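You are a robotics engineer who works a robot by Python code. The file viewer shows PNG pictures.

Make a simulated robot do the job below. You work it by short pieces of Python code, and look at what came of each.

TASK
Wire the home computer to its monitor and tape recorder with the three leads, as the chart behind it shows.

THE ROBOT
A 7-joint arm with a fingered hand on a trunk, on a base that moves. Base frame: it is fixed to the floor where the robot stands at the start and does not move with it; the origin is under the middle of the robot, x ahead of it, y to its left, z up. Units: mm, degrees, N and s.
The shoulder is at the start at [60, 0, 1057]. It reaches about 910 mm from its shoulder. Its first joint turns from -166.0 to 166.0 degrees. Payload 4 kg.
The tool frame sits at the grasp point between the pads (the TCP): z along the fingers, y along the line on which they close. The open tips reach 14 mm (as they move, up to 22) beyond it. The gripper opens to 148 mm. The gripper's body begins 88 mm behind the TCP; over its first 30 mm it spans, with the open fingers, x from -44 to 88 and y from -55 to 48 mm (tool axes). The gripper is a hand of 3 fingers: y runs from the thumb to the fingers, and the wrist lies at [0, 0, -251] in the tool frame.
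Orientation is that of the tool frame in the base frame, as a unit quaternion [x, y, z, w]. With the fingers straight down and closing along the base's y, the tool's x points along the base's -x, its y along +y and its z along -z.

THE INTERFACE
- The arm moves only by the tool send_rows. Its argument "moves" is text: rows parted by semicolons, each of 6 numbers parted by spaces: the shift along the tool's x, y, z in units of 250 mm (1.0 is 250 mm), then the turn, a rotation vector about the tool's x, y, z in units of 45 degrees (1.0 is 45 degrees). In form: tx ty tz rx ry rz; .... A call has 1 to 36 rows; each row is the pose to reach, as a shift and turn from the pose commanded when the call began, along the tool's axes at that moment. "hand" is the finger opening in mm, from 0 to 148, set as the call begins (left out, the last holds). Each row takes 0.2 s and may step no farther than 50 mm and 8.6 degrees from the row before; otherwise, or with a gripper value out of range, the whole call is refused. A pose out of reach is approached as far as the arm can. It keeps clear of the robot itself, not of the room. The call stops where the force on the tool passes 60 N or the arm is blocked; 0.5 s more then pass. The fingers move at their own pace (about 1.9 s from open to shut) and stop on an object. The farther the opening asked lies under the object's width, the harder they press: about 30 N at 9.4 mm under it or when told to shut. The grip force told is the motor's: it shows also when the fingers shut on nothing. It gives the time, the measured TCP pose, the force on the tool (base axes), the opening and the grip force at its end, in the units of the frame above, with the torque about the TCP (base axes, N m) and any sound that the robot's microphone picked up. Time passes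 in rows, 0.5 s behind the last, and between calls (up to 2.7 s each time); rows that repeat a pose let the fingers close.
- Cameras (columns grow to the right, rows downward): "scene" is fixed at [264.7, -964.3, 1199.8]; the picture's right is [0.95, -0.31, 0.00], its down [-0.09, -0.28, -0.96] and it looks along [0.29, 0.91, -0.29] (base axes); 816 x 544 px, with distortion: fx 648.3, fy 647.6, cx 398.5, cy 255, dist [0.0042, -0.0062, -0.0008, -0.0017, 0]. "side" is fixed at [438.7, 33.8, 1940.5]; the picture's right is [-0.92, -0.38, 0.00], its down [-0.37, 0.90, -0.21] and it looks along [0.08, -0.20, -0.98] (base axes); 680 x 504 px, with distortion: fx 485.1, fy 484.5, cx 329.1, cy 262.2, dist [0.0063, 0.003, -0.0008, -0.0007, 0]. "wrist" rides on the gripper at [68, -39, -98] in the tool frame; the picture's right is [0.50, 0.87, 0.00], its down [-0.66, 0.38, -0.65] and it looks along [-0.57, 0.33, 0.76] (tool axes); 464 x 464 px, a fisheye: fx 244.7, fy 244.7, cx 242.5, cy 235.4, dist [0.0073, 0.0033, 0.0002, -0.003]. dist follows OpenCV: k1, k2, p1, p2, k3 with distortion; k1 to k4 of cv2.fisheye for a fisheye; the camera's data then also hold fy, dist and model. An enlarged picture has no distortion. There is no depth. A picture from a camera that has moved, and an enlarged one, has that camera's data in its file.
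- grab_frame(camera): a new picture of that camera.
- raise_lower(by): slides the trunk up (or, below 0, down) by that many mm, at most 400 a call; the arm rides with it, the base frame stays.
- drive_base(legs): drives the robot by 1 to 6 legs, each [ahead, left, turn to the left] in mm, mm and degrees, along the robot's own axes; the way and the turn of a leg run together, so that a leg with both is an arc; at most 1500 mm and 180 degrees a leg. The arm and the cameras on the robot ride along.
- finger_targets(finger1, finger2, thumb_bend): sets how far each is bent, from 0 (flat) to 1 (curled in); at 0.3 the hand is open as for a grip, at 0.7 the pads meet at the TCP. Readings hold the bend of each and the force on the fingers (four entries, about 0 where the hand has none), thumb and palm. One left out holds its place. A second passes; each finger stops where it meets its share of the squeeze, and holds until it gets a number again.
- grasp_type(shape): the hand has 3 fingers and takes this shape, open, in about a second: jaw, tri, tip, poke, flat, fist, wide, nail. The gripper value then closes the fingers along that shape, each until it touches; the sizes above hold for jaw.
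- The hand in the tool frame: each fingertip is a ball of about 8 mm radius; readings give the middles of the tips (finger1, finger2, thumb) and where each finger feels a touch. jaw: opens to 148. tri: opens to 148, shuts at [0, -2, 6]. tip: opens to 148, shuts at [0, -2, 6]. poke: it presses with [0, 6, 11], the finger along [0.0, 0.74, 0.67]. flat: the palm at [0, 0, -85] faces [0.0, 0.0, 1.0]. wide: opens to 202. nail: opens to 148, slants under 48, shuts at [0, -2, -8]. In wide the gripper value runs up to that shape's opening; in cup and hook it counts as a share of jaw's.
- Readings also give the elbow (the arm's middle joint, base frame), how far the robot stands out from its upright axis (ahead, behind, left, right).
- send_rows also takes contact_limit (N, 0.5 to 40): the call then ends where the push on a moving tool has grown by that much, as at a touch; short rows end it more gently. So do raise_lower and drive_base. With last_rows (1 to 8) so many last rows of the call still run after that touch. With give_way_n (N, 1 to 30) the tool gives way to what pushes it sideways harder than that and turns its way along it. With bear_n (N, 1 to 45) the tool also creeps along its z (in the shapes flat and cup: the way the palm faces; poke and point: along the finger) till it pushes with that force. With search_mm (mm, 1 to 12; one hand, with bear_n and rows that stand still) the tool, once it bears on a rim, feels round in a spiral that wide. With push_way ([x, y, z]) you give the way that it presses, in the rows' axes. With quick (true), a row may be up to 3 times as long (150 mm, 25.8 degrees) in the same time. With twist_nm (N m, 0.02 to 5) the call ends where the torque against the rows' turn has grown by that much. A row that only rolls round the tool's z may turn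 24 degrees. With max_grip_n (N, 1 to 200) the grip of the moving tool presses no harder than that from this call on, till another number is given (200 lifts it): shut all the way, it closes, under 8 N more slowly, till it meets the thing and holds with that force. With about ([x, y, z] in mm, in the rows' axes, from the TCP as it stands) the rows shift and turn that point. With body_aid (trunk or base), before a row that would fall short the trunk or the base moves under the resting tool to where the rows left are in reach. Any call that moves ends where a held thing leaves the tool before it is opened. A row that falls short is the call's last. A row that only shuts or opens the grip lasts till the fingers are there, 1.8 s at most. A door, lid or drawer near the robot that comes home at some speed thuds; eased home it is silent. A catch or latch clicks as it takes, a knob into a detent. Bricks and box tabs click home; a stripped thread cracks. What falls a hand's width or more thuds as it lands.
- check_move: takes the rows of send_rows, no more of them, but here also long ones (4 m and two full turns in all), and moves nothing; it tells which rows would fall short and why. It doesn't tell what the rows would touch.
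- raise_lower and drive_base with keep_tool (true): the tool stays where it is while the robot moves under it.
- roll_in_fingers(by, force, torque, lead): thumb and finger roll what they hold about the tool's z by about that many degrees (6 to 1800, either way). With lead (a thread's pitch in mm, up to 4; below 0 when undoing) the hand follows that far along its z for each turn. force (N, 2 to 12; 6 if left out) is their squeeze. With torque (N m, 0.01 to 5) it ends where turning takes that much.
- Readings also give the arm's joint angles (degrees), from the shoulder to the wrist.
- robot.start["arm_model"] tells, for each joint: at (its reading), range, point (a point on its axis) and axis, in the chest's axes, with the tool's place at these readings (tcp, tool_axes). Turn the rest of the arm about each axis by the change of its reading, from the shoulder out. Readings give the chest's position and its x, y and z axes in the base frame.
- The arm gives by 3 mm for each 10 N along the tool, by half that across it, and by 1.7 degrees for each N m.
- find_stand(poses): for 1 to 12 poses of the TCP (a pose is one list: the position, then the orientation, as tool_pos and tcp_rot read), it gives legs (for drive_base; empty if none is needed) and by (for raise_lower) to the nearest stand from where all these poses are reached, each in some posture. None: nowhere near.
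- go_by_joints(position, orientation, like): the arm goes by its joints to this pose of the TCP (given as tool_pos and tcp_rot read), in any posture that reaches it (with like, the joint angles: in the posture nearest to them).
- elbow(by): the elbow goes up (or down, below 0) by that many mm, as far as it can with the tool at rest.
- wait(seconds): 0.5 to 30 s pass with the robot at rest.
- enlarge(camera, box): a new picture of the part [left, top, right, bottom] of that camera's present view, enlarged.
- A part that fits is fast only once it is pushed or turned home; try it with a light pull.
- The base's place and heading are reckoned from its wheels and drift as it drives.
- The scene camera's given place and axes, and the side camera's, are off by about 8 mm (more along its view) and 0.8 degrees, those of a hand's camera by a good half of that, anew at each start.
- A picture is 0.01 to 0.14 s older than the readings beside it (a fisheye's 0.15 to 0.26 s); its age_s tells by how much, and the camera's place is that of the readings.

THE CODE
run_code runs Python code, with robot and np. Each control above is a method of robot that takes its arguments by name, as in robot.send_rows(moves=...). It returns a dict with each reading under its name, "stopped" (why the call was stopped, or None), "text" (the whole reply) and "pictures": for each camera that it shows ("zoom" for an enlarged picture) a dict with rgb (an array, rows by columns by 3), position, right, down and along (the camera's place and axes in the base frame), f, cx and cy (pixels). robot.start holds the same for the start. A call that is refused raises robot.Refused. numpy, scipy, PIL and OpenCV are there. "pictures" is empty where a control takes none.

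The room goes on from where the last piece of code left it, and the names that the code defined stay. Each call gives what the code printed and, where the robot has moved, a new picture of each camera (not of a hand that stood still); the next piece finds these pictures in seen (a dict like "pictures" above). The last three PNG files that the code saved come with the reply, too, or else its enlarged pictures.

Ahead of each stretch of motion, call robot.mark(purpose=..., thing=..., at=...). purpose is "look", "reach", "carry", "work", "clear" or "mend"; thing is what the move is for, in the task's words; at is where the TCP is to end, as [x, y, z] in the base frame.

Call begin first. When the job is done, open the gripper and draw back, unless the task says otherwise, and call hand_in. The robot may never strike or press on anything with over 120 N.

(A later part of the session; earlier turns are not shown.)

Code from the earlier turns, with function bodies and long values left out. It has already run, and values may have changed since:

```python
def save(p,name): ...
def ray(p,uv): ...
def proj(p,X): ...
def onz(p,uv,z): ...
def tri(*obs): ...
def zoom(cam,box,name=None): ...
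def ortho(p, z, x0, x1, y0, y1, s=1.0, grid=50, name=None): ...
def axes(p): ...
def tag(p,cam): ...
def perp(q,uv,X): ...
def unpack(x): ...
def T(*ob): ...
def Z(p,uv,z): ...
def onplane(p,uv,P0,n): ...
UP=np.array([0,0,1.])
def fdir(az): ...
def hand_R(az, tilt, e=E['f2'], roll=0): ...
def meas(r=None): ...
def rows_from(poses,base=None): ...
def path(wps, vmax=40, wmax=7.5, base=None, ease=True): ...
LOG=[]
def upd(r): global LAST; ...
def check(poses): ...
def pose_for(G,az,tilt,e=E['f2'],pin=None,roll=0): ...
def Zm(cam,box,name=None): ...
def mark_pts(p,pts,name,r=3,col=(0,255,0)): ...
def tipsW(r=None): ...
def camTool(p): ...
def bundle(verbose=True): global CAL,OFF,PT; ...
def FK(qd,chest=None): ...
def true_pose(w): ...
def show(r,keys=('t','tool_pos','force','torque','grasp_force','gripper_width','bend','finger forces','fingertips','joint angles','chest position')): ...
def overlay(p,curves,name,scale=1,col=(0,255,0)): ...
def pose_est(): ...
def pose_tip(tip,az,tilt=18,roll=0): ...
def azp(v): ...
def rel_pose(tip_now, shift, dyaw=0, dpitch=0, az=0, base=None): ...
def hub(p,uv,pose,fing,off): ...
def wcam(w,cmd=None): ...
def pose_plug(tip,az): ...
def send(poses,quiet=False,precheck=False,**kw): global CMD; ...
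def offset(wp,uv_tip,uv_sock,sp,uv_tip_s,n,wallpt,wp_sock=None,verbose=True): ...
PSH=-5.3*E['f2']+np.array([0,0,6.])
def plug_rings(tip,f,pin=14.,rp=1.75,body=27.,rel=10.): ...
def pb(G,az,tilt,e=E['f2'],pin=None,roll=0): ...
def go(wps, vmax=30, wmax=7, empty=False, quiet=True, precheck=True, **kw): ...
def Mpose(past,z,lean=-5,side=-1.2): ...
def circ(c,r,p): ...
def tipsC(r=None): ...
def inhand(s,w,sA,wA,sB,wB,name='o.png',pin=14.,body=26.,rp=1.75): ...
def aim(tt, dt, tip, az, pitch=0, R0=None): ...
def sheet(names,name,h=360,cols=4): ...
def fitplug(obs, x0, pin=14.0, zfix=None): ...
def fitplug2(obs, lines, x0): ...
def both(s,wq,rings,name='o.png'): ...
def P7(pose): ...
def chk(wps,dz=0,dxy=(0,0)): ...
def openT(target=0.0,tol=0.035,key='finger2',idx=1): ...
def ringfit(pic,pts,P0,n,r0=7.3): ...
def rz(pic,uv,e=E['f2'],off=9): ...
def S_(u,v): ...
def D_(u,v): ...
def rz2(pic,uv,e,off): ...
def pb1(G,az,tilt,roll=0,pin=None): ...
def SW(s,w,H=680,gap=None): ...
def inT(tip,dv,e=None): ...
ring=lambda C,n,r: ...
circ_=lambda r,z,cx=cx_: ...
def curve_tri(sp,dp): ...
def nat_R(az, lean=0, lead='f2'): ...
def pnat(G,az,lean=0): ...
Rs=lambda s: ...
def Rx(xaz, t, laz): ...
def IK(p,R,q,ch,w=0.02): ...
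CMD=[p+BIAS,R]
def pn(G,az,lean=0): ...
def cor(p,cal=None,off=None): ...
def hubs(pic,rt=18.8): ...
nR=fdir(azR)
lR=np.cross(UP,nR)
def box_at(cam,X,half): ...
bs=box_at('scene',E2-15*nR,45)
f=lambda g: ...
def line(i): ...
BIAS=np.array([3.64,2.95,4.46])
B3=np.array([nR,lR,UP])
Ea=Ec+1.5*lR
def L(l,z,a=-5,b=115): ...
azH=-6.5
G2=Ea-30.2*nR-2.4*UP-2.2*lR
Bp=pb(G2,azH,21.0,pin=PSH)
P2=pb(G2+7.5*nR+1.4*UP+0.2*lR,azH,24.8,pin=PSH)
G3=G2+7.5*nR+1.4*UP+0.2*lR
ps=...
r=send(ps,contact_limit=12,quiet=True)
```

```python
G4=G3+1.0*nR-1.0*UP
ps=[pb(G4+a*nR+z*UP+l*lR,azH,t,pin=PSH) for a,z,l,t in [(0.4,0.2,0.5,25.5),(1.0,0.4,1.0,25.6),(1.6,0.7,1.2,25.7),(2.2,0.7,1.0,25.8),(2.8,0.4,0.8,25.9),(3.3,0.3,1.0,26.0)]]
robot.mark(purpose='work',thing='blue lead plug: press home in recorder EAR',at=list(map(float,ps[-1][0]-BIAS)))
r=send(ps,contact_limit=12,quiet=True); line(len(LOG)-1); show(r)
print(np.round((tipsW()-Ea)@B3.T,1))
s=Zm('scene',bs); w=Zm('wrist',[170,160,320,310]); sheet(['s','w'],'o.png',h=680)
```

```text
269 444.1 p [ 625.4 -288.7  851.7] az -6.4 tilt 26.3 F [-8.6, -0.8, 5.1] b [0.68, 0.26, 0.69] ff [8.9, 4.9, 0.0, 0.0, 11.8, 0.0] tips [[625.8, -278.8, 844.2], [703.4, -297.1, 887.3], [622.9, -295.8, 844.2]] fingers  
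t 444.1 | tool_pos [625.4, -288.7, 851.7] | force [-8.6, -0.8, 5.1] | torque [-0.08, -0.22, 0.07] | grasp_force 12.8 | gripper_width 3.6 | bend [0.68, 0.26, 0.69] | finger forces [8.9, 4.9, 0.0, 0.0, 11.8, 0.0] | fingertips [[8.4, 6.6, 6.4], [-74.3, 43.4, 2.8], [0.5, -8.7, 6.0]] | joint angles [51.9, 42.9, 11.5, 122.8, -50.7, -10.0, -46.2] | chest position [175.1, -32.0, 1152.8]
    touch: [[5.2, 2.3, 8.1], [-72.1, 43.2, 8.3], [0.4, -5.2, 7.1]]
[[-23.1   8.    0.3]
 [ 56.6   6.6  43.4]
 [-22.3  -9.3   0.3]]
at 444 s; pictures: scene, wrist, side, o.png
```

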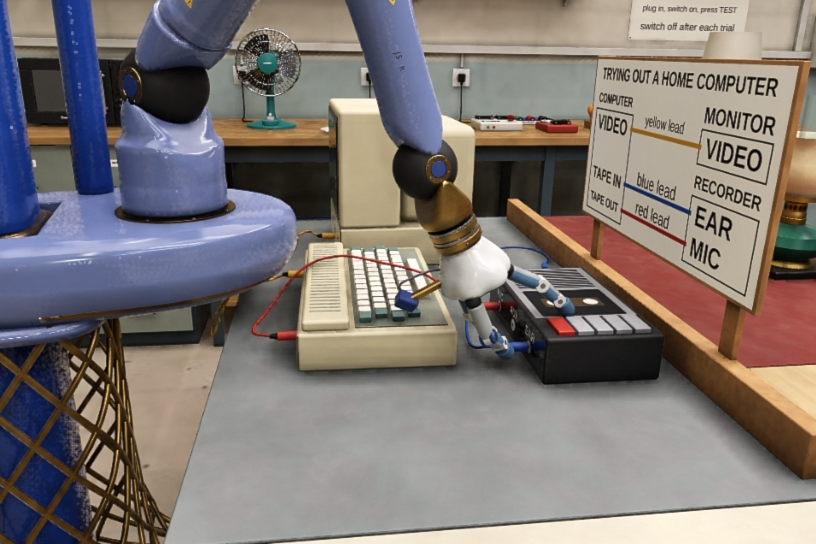

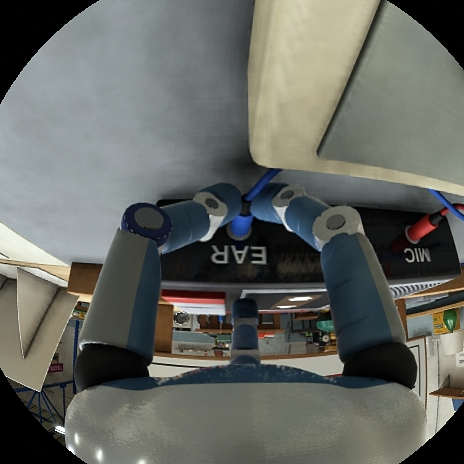

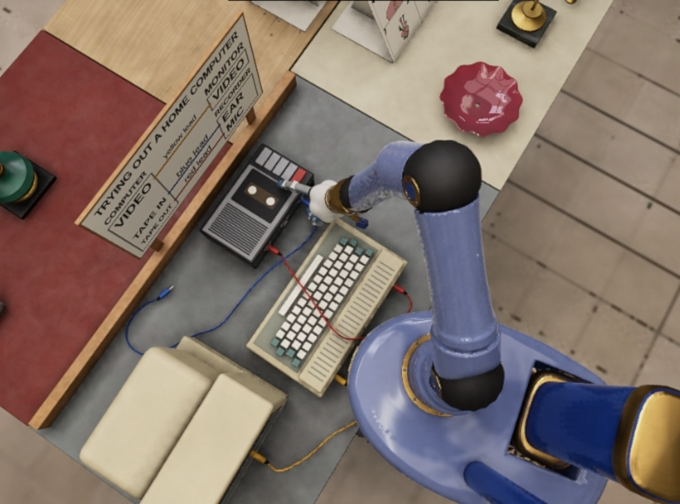

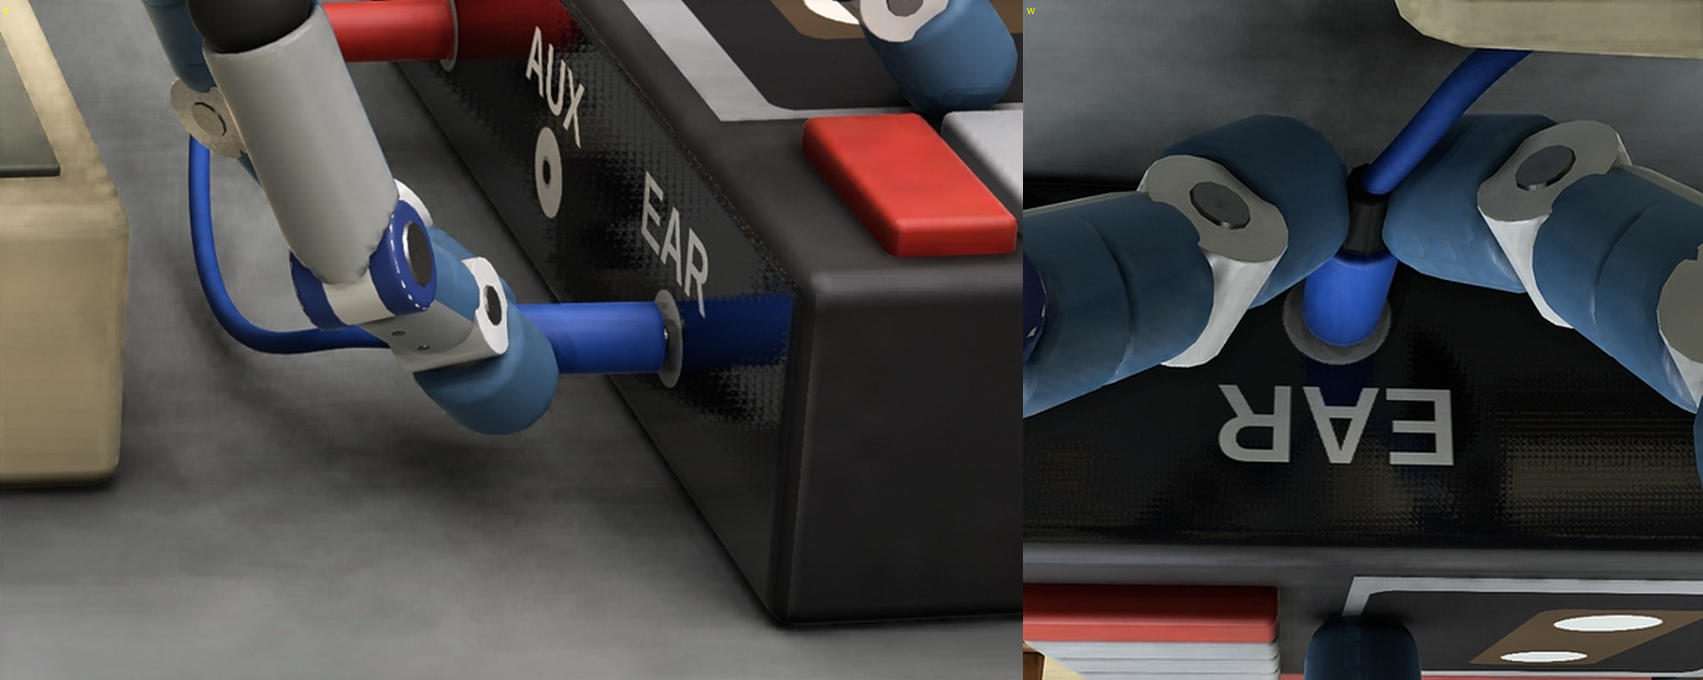

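```python
G5=G4+3.3*nR+0.3*UP+1.0*lR
ps=[pb(G5+a*nR+z*UP+l*lR,azH,t,pin=PSH) for a,z,l,t in [(0.1,0,-0.4,26.0),(0.3,0,-0.8,26.1),(0.6,0,-1.2,26.2),(1.0,0,-1.5,26.3),(1.4,0,-1.8,26.4),(1.8,0.1,-1.9,26.5)]]
robot.mark(purpose='work',thing='blue lead plug: press home in recorder EAR',at=list(map(float,ps[-1][0]-BIAS)))
r=send(ps,contact_limit=12,quiet=True); line(len(LOG)-1); show(r)
print(np.round((tipsW()-Ea)@B3.T,1))
s=Zm('scene',bs); w=Zm('wrist',[170,160,320,310]); sheet(['s','w'],'o.png',h=680)
```

```text
270 445.8 p [ 630.7 -290.3  852.9] az -6.1 tilt 26.9 F [-2.9, 1.2, 5.0] b [0.69, 0.28, 0.68] ff [4.9, 5.2, 0.0, 0.0, 5.4, 0.0] tips [[628.6, -283.0, 844.9], [707.9, -297.4, 887.5], [626.4, -301.8, 843.6]] fingers  SNAP
t 445.8 | tool_pos [630.7, -290.3, 852.9] | force [-2.9, 1.2, 5.0] | torque [0.0, -0.38, -0.01] | grasp_force 7.5 | gripper_width 4.0 | bend [0.69, 0.28, 0.68] | finger forces [4.9, 5.2, 0.0, 0.0, 5.4, 0.0] | fingertips [[8.9, 3.0, 5.8], [-72.9, 43.4, 4.2], [0.1, -13.7, 7.0]] | joint angles [51.6, 43.1, 11.4, 122.4, -50.5, -10.7, -46.3] | chest position [176.7, -31.1, 1153.9]
    touch: [[5.1, -1.1, 6.9], [-70.8, 42.2, 9.0], [1.1, -7.5, 7.6]]
    heard: snap
[[-19.5   4.4   1. ]
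 [ 61.1   7.2  43.6]
 [-17.6 -14.3  -0.3]]
at 446 s; pictures: scene, wrist, side, o.png
```

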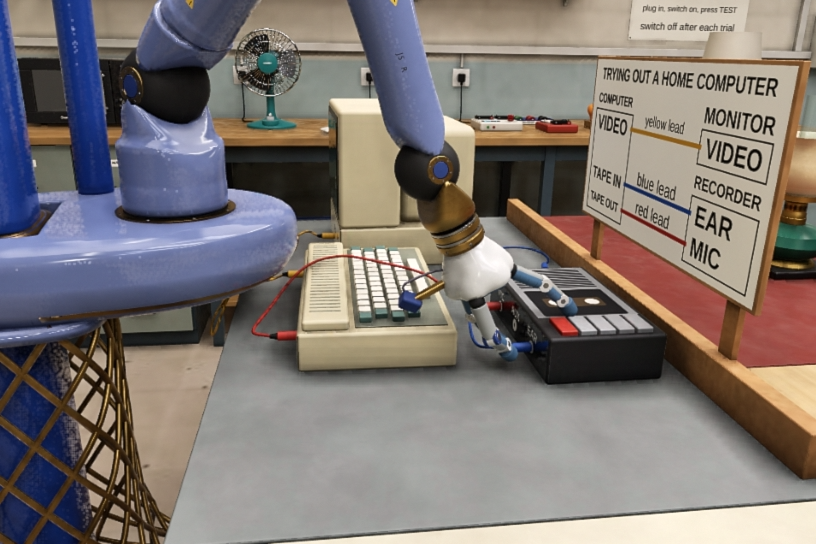

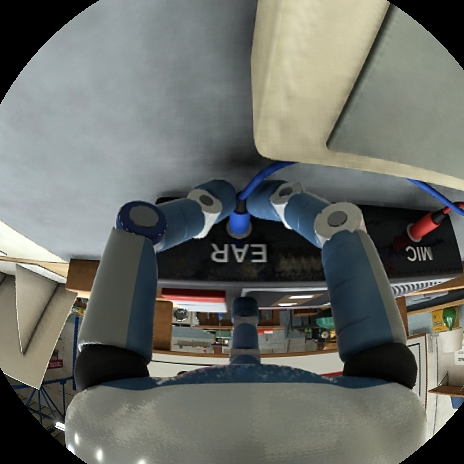

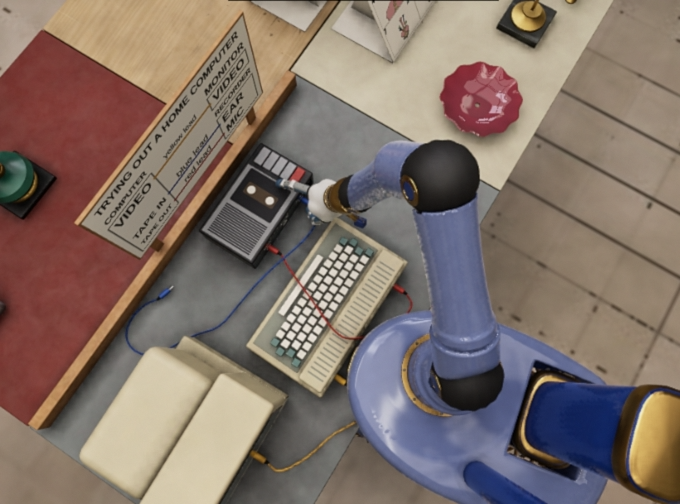

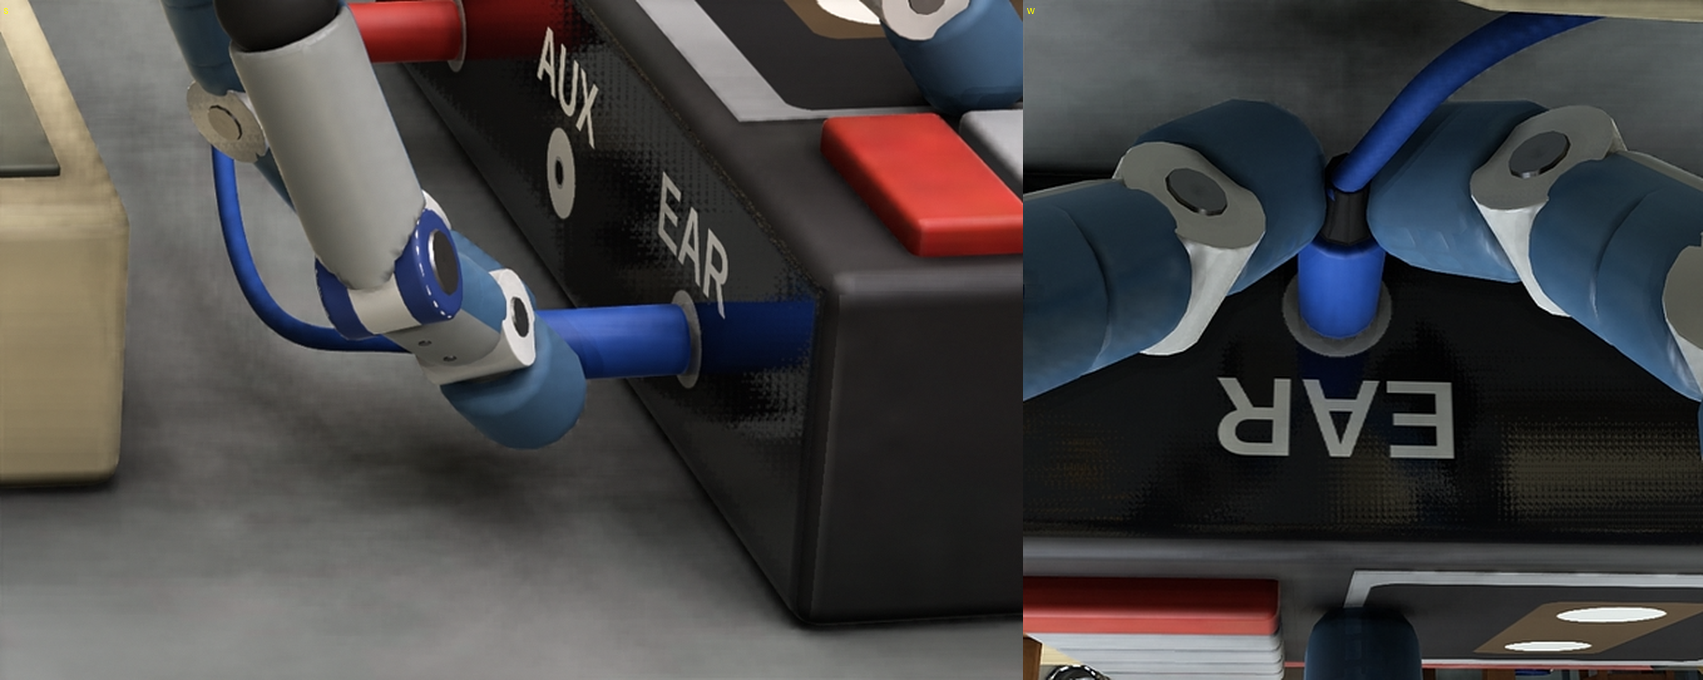

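```python
G6=G5+1.8*nR+0.1*UP-1.9*lR
s1=Zm('scene',[512,333,554,361])
ps=[pb(G6+a*nR+z*UP+l*lR,azH,t,pin=PSH) for a,z,l,t in [(-0.7,0.1,0.3,26.3),(-1.4,0.2,0.6,26.0),(-2.1,0.2,0.8,25.7),(-2.8,0.2,0.9,25.4),(-3.5,0.2,0.9,25.1),(-3.5,0.2,0.9,25.1)]]
robot.mark(purpose='work',thing='blue lead plug in recorder EAR: light test pull',at=list(map(float,ps[-1][0]-BIAS)))
r=send(ps,contact_limit=7,quiet=True); line(len(LOG)-1); show(r)
print(np.round((tipsW()-Ea)@B3.T,1))
s2=Zm('scene',[512,333,554,361]); sheet(['s1','s2'],'o.png',h=540)
```

```text
271 447.3 p [ 630.3 -288.5  853.3] az -6.3 tilt 26.3 F [1.7, 0.6, 3.8] b [0.7, 0.27, 0.68] ff [7.6, 5.8, 0.0, 0.0, 7.4, 0.1] tips [[629.7, -281.0, 848.0], [708.6, -297.3, 888.7], [626.8, -298.5, 844.6]] fingers  
t 447.3 | tool_pos [630.3, -288.5, 853.3] | force [1.7, 0.6, 3.8] | torque [-0.01, -0.41, 0.03] | grasp_force 10.3 | gripper_width 3.7 | bend [0.7, 0.27, 0.68] | finger forces [7.6, 5.8, 0.0, 0.0, 7.4, 0.1] | fingertips [[6.8, 4.6, 4.1], [-74.8, 43.1, 3.2], [0.1, -11.9, 6.8]] | joint angles [52.2, 42.9, 12.2, 122.4, -51.1, -9.3, -45.9] | chest position [177.1, -31.3, 1153.9]
    touch: [[4.5, 1.2, 6.0], [-72.0, 41.6, 7.2], [1.6, -5.2, 6.6]]
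[[-18.8   6.6   4.1]
 [ 61.8   7.6  44.8]
 [-18.  -11.1   0.7]]
at 447 s; pictures: scene, wrist, side, o.png
```

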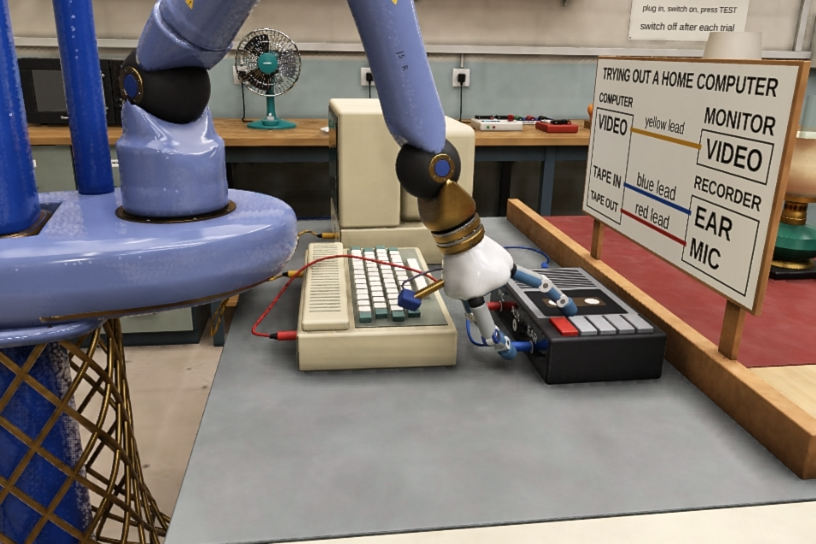

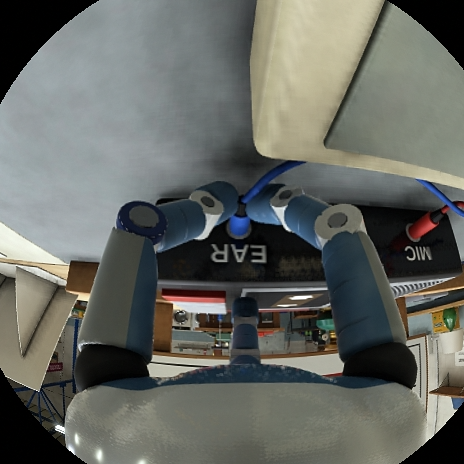

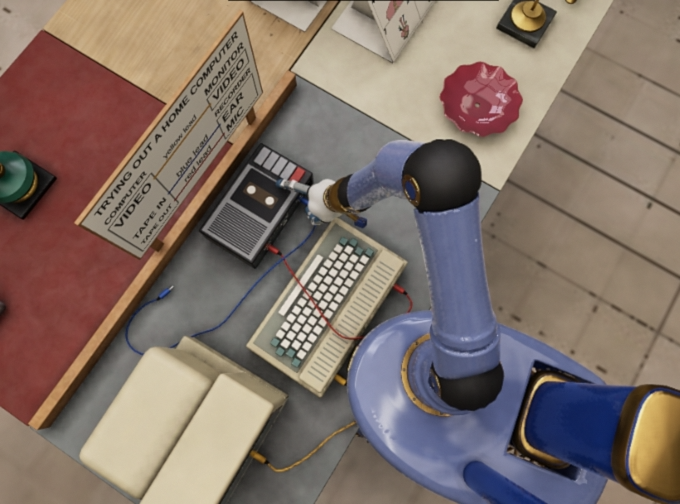

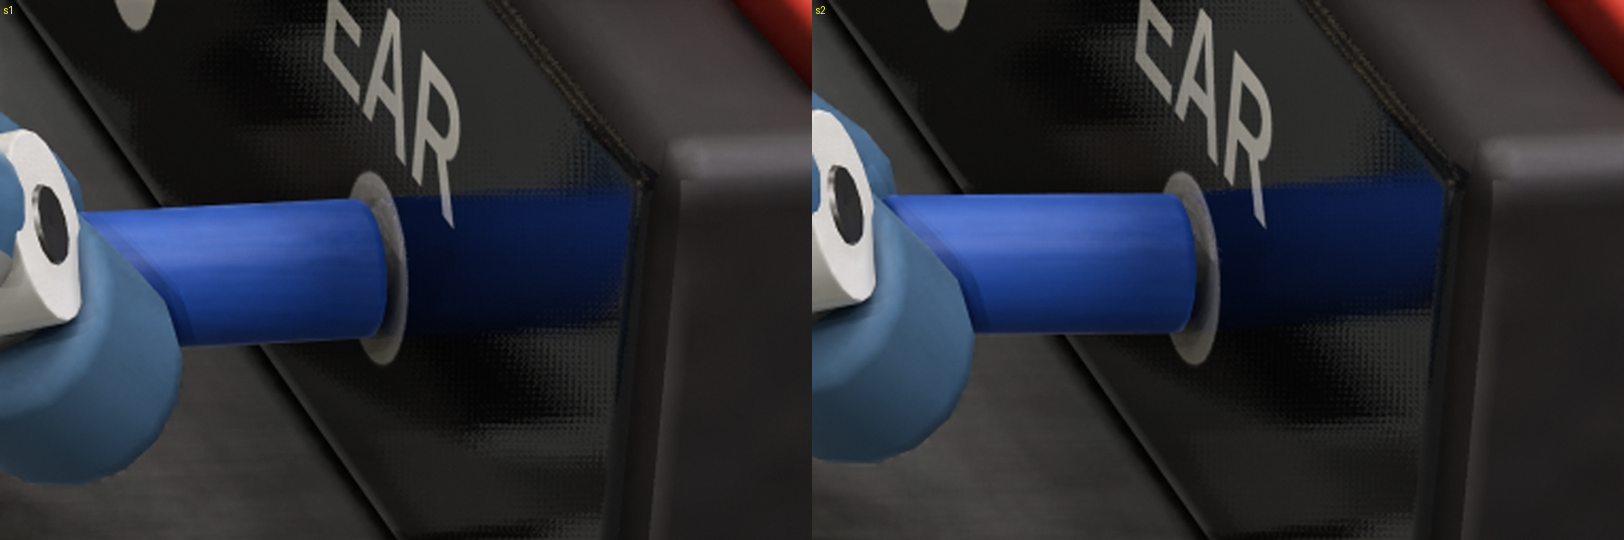

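```python
s1=Zm('scene',[488,293,530,321]); s3=Zm('scene',[272,322,314,350]); w1=Zm('wrist',[390,200,460,270]); w2=Zm('wrist',[205,195,275,265]); sheet(['s1','s2','s3','w1','w2'],'o.png',h=500,cols=2)
```

```text
at 447 s; pictures: o.png
```

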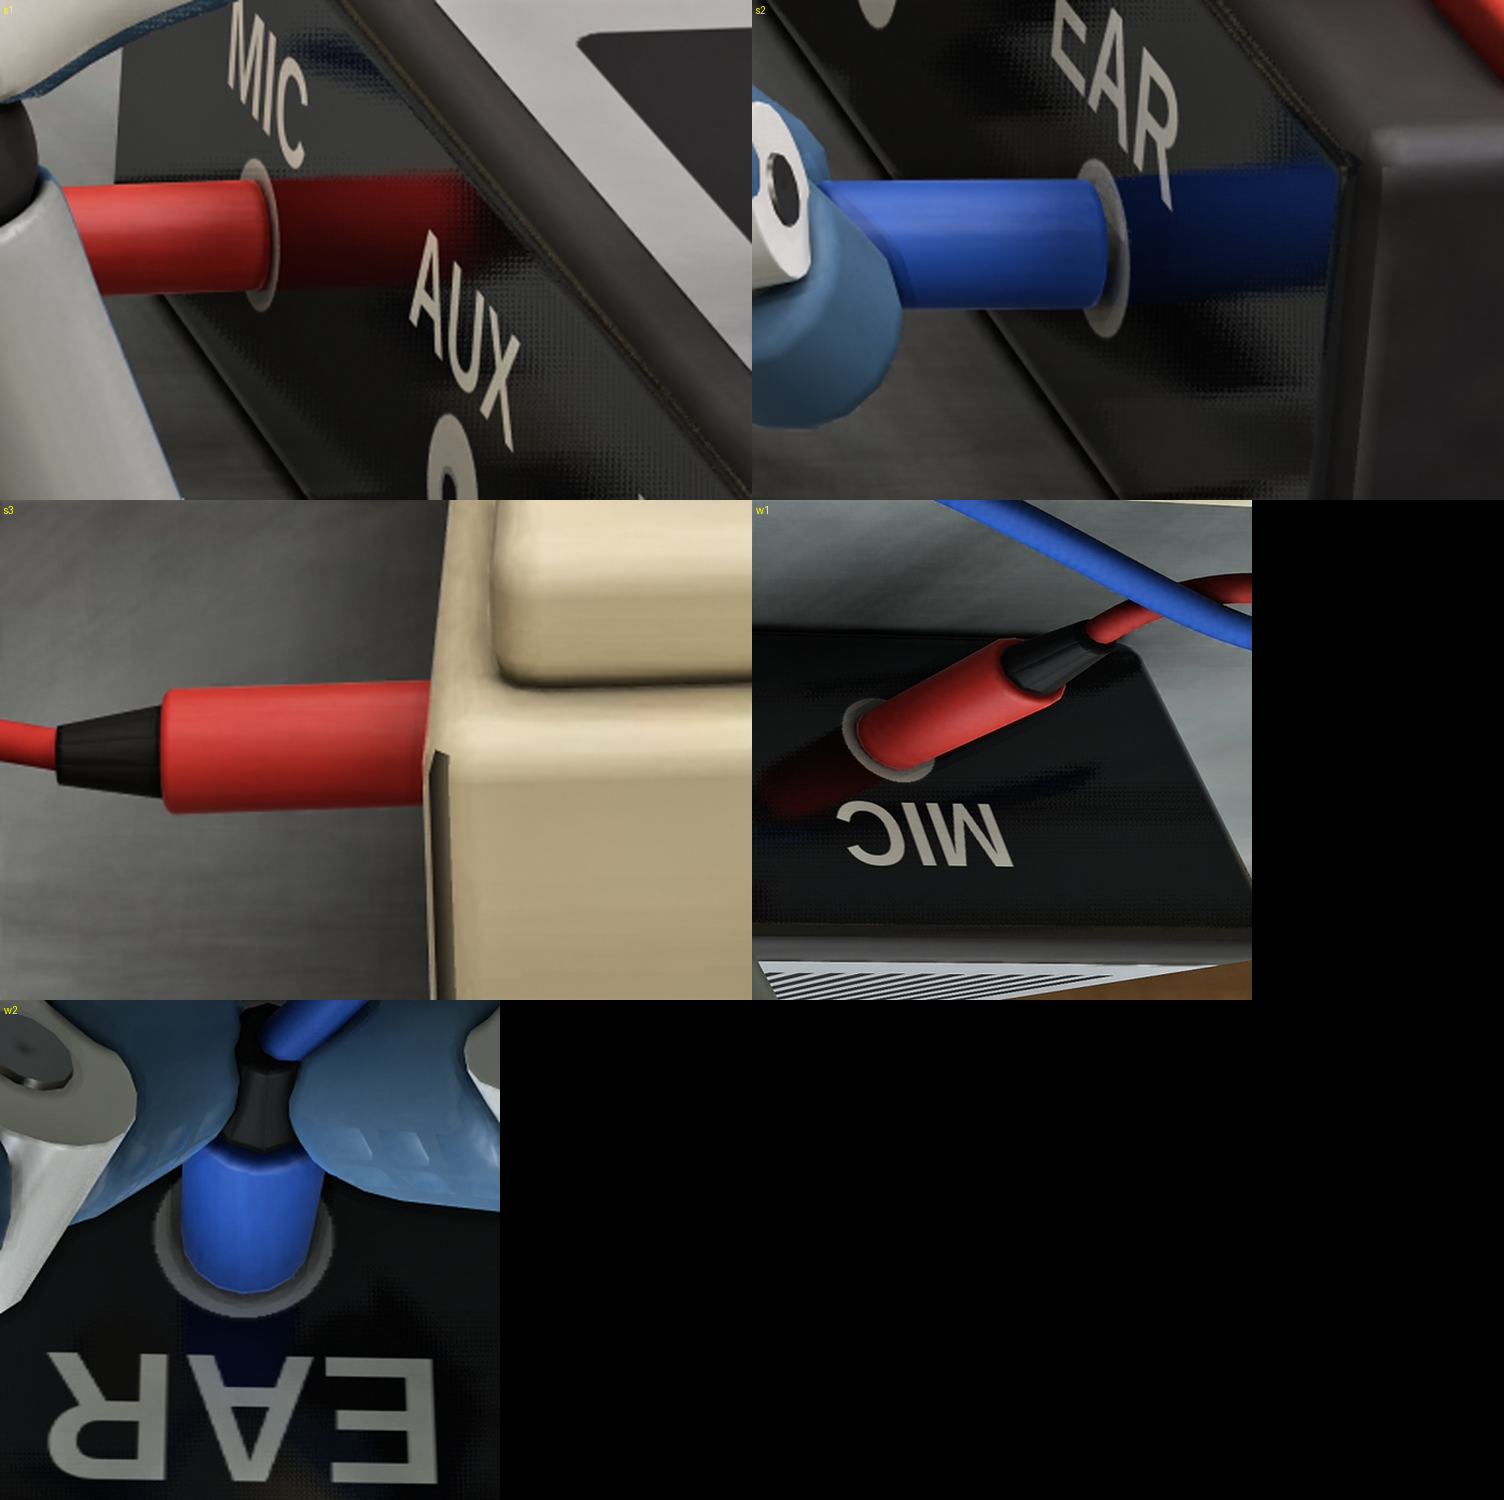

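```python
ps=[pb(G6+a*nR+z*UP+l*lR,azH,t,pin=PSH) for a,z,l,t in [(-2.5,-0.3,0.9,25.4),(-1.4,-0.5,0.9,25.8),(-0.3,-0.4,0.9,26.2),(0.7,-0.2,0.8,26.5),(1.6,0.0,0.7,26.7),(2.4,0.1,0.6,26.9)]]
robot.mark(purpose='work',thing='blue lead plug: press fully home in recorder EAR',at=list(map(float,ps[-1][0]-BIAS)))
r=send(ps,contact_limit=10,quiet=True); line(len(LOG)-1); show(r)
print(np.round((tipsW()-Ea)@B3.T,1))
s2=Zm('scene',[512,333,554,361]); w=Zm('wrist',[170,160,320,310]); sheet(['s2','w'],'o.png',h=540)
```

```text
272 448.9 p [ 629.5 -290.8  851. ] az -6.4 tilt 27.3 F [-8.3, 0.7, 5.3] b [0.68, 0.28, 0.69] ff [7.9, 5.2, 0.0, 0.1, 11.0, 0.0] tips [[630.5, -280.9, 841.9], [705.8, -298.2, 887.3], [626.6, -300.8, 842.1]] fingers  
t 448.9 | tool_pos [629.5, -290.8, 851.0] | force [-8.3, 0.7, 5.3] | torque [-0.06, -0.25, 0.0] | grasp_force 12.3 | gripper_width 3.9 | bend [0.68, 0.28, 0.69] | finger forces [7.9, 5.2, 0.0, 0.1, 11.0, 0.0] | fingertips [[8.7, 6.5, 8.0], [-72.8, 43.4, 2.8], [-0.3, -11.7, 7.1]] | joint angles [51.2, 43.2, 10.8, 122.6, -50.2, -11.4, -46.3] | chest position [175.4, -32.1, 1155.7]
    touch: [[4.4, 2.2, 7.5], [-70.9, 42.1, 8.9], [-0.5, -6.2, 7.7]]
[[-18.1   6.9  -2. ]
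 [ 59.2   6.   43.4]
 [-17.6 -13.4  -1.8]]
at 449 s; pictures: scene, wrist, side, o.png
```

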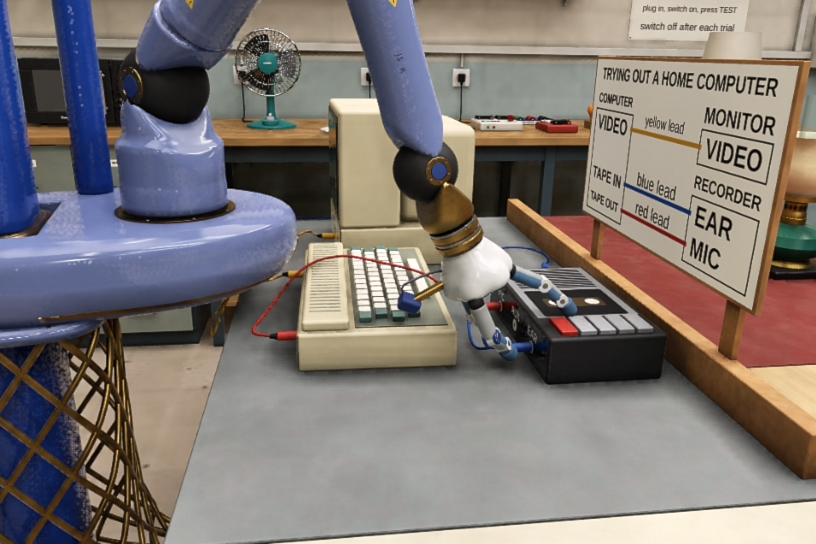

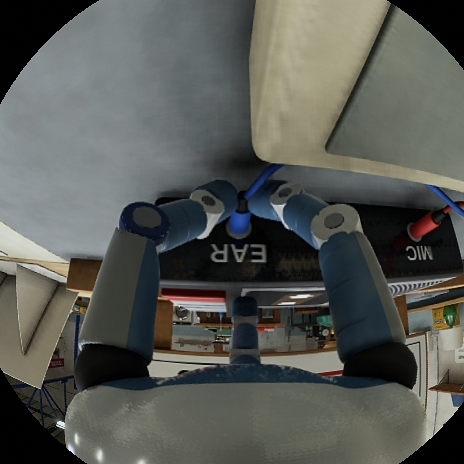

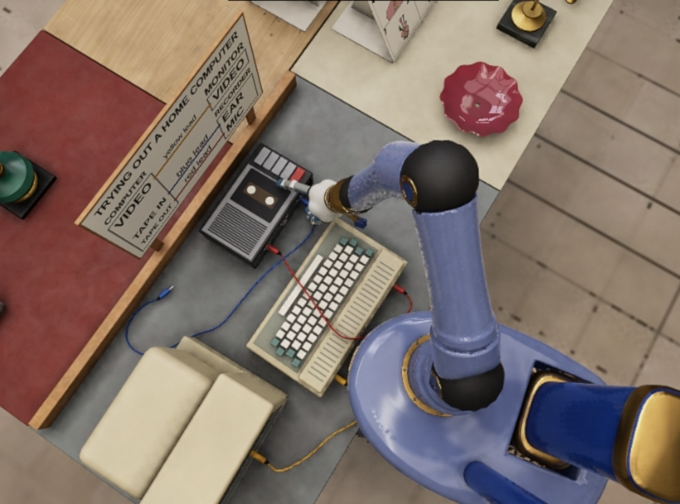

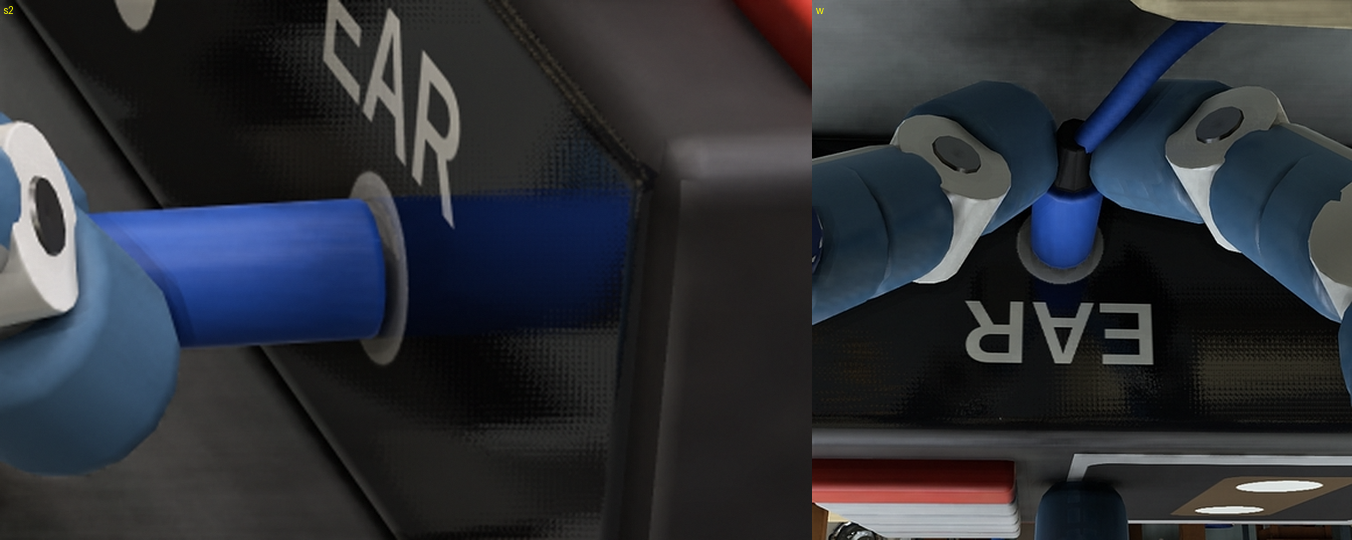

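```python
G7=G6+2.4*nR+0.1*UP+0.6*lR
ps=[pb(G7+a*nR+z*UP+l*lR,azH,t,pin=PSH) for a,z,l,t in [(0,0.4,0.2,26.9),(0,0.8,0.5,26.9),(0.1,1.2,0.8,26.9),(0.1,1.3,1.1,26.9),(0.1,1.1,1.1,26.9)]]
robot.mark(purpose='work',thing='blue lead plug: press fully home in recorder EAR',at=list(map(float,ps[-1][0]-BIAS)))
r=send(ps,contact_limit=10,quiet=True); line(len(LOG)-1); show(r)
print(np.round((tipsW()-Ea)@B3.T,1))
s2=Zm('scene',[512,333,554,361]); w=Zm('wrist',[170,160,320,310]); sheet(['s2','w'],'o.png',h=540)
```

```text
273 450.1 p [ 630.6 -289.4  852.1] az -6.5 tilt 27.1 F [-8.9, -2.3, 3.7] b [0.68, 0.28, 0.7] ff [7.3, 4.0, 0.0, 0.0, 12.9, 0.0] tips [[631.9, -279.2, 844.2], [707.3, -297.4, 887.6], [628.7, -297.8, 843.2]] fingers  
t 450.1 | tool_pos [630.6, -289.4, 852.1] | force [-8.9, -2.3, 3.7] | torque [-0.09, -0.17, -0.01] | grasp_force 12.1 | gripper_width 3.8 | bend [0.68, 0.28, 0.7] | finger forces [7.3, 4.0, 0.0, 0.0, 12.9, 0.0] | fingertips [[8.2, 7.2, 7.1], [-73.1, 43.1, 3.6], [0.0, -9.8, 7.5]] | joint angles [51.0, 43.0, 10.7, 122.7, -50.0, -11.2, -46.2] | chest position [175.6, -32.4, 1155.7]
    touch: [[4.9, 3.0, 7.4], [-70.2, 42.1, 8.9], [-0.1, -5.1, 7.4]]
[[-17.    8.9   0.3]
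 [ 60.6   7.1  43.7]
 [-16.2  -9.9  -0.7]]
at 450 s; pictures: scene, wrist, side, o.png
```

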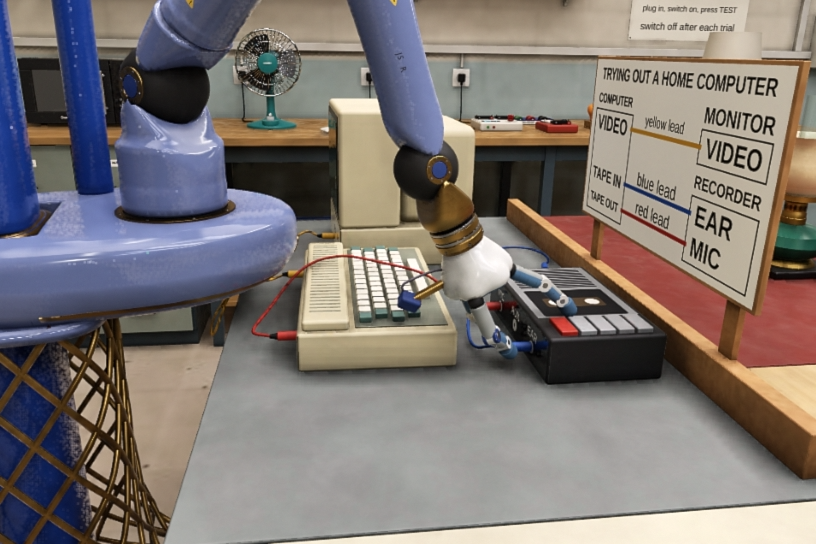

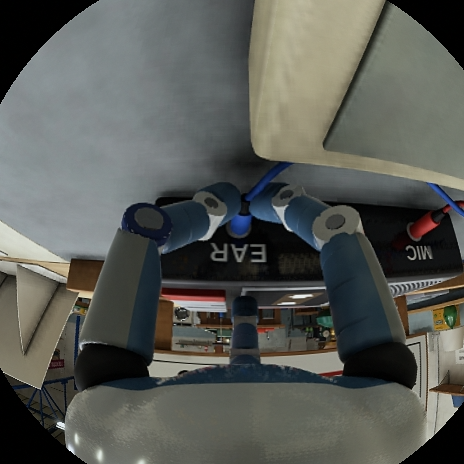

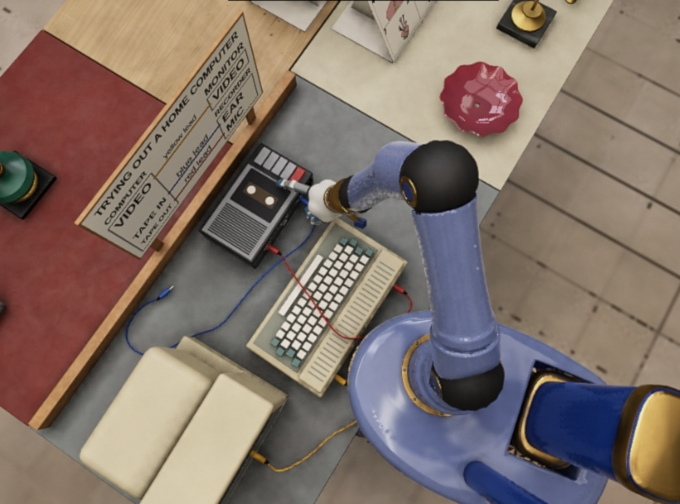

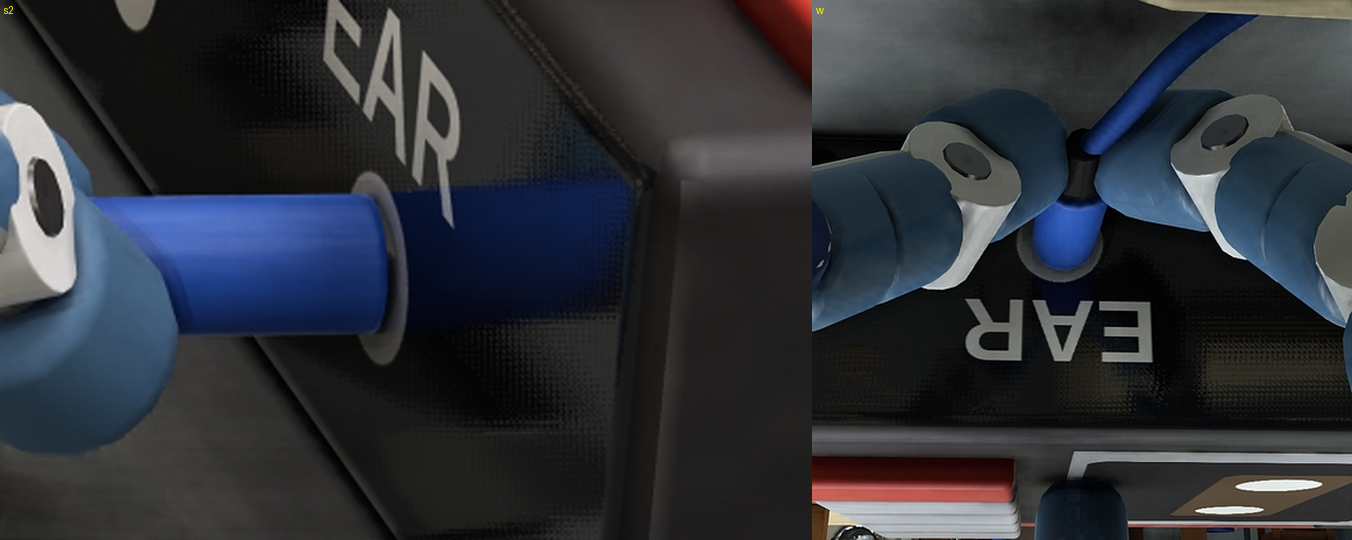

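```python
G8=G7+0.1*nR+1.1*UP+1.1*lR
ps=[pb(G8+a*nR+z*UP+l*lR,azH,t,pin=PSH) for a,z,l,t in [(0.0,-0.2,-0.4,26.9),(0.1,-0.4,-0.8,27.0),(0.3,-0.5,-1.2,27.1),(0.6,-0.5,-1.6,27.2),(0.9,-0.5,-1.9,27.3)]]
robot.mark(purpose='work',thing='blue lead plug: press fully home in recorder EAR',at=list(map(float,ps[-1][0]-BIAS)))
r=send(ps,contact_limit=10,quiet=True); line(len(LOG)-1); show(r)
print(np.round((tipsW()-Ea)@B3.T,1))
s2=Zm('scene',[512,333,554,361]); w=Zm('wrist',[170,160,320,310]); sheet(['s2','w'],'o.png',h=540)
```

```text
274 451.4 p [ 629.6 -289.3  851.5] az -6.3 tilt 27.5 F [-7.9, 0.9, 4.3] b [0.68, 0.28, 0.7] ff [8.3, 4.4, 0.0, 0.0, 11.6, 0.0] tips [[630.9, -279.1, 843.6], [706.2, -297.0, 887.5], [627.8, -297.7, 842.6]] fingers  
t 451.4 | tool_pos [629.6, -289.3, 851.5] | force [-7.9, 0.9, 4.3] | torque [-0.07, -0.23, 0.07] | grasp_force 12.1 | gripper_width 3.5 | bend [0.68, 0.28, 0.7] | finger forces [8.3, 4.4, 0.0, 0.0, 11.6, 0.0] | fingertips [[8.2, 7.2, 7.1], [-73.1, 43.1, 3.6], [0.0, -9.8, 7.5]] | joint angles [51.1, 43.2, 10.6, 122.5, -50.2, -11.6, -46.4] | chest position [175.5, -32.1, 1155.7]
    touch: [[4.9, 2.9, 8.7], [-70.3, 42.4, 9.2], [-0.4, -4.6, 8.3]]
[[-18.    8.8  -0.3]
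 [ 59.3   7.3  43.6]
 [-17.1 -10.1  -1.3]]
at 451 s; pictures: scene, wrist, side, o.png
```

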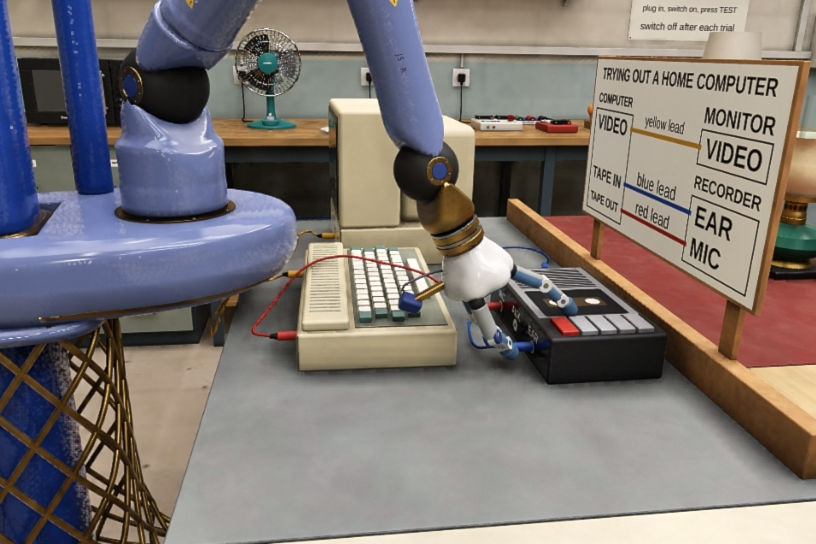

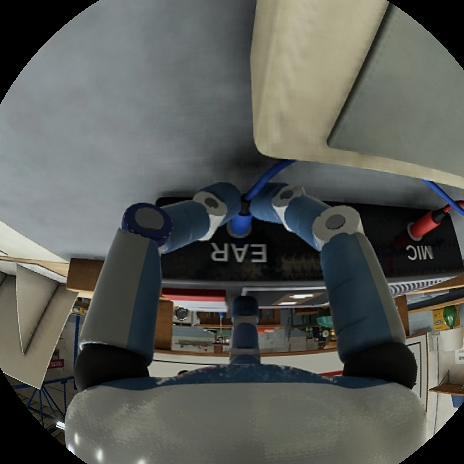

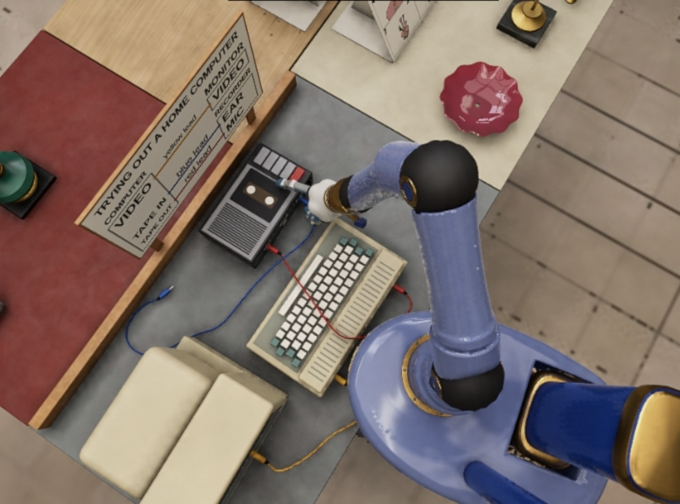

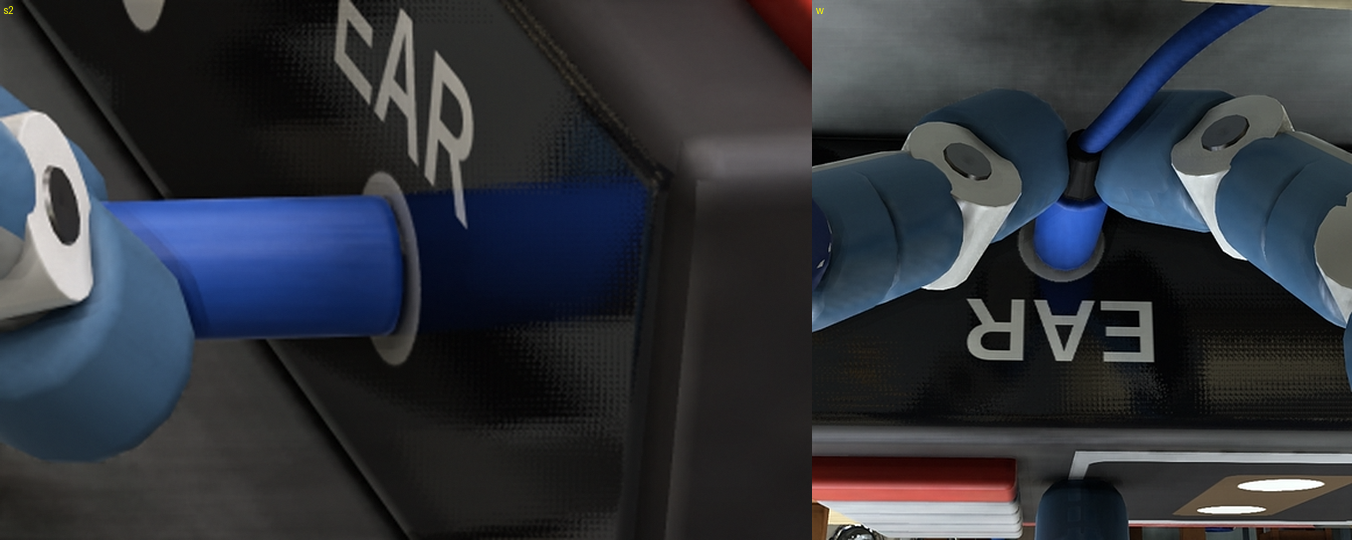

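```python
G9=G8+0.9*nR-0.5*UP-1.9*lR
ps=[pb(G9+a*nR+z*UP+l*lR,azH,t,pin=PSH) for a,z,l,t in [(-1.3,0,0,27.0),(-2.8,-0.2,0.1,26.5),(-4.3,-0.4,0.2,26.0),(-5.6,-0.6,0.3,25.4),(-6.8,-0.8,0.3,24.8),(-7.8,-0.9,0.3,24.3),(-7.8,-0.9,0.3,24.3)]]
robot.mark(purpose='work',thing='blue lead plug in recorder EAR: light test pull',at=list(map(float,ps[-1][0]-BIAS)))
r=send(ps,contact_limit=12.5,quiet=True); line(len(LOG)-1); show(r)
s1=Zm('scene',[512,333,554,361])
robot.mark(purpose='clear',thing='blue lead plug in recorder EAR',at=list(map(float,CMD[0]-BIAS)))
r=upd(robot.finger_targets(finger1=0.62,thumb_bend=0.62,finger2=0.2)); line(len(LOG)-1)
print(np.round((tipsW()-Ea)@B3.T,1))
s2=Zm('scene',[512,333,554,361]); w=Zm('wrist',[150,140,350,340]); sheet(['s1','s2','w'],'o.png',h=500)
```

```text
275 453.3 p [ 629.1 -289.6  853.1] az -6.3 tilt 25.8 F [4.2, 1.2, 5.1] b [0.71, 0.27, 0.66] ff [3.4, 6.4, 0.0, 0.1, 2.6, 0.0] tips [[627.5, -284.0, 846.9], [707.9, -297.1, 888.2], [623.5, -300.8, 844.7]] fingers  
t 453.3 | tool_pos [629.1, -289.6, 853.1] | force [4.2, 1.2, 5.1] | torque [-0.04, -0.55, 0.03] | grasp_force 5.8 | gripper_width 2.4 | bend [0.71, 0.27, 0.66] | finger forces [3.4, 6.4, 0.0, 0.1, 2.6, 0.0] | fingertips [[6.8, 2.3, 4.6], [-74.3, 44.3, 2.9], [0.7, -14.0, 5.7]] | joint angles [53.7, 43.2, 14.0, 121.9, -52.4, -7.7, -45.0] | chest position [176.6, -30.8, 1154.4]
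    touch: [[3.7, -3.5, 6.1], [-72.0, 41.4, 8.2], [2.3, -9.3, 6.0]]
276 454.3 p [ 626.5 -290.1  851.1] az -6.3 tilt 24.1 F [-0.7, 0.8, 0.7] b [0.62, 0.19, 0.62] ff [0.1, 0.3, 0.1, 0.0, 0.1, 0.0] tips [[620.2, -269.6, 840.9], [712.4, -299.7, 890.0], [615.4, -309.6, 841.5]] fingers  
[[-30.5  15.8  -3. ]
 [ 65.9   6.   46.1]
 [-26.6 -24.3  -2.4]]
at 454 s; pictures: scene, wrist, side
```

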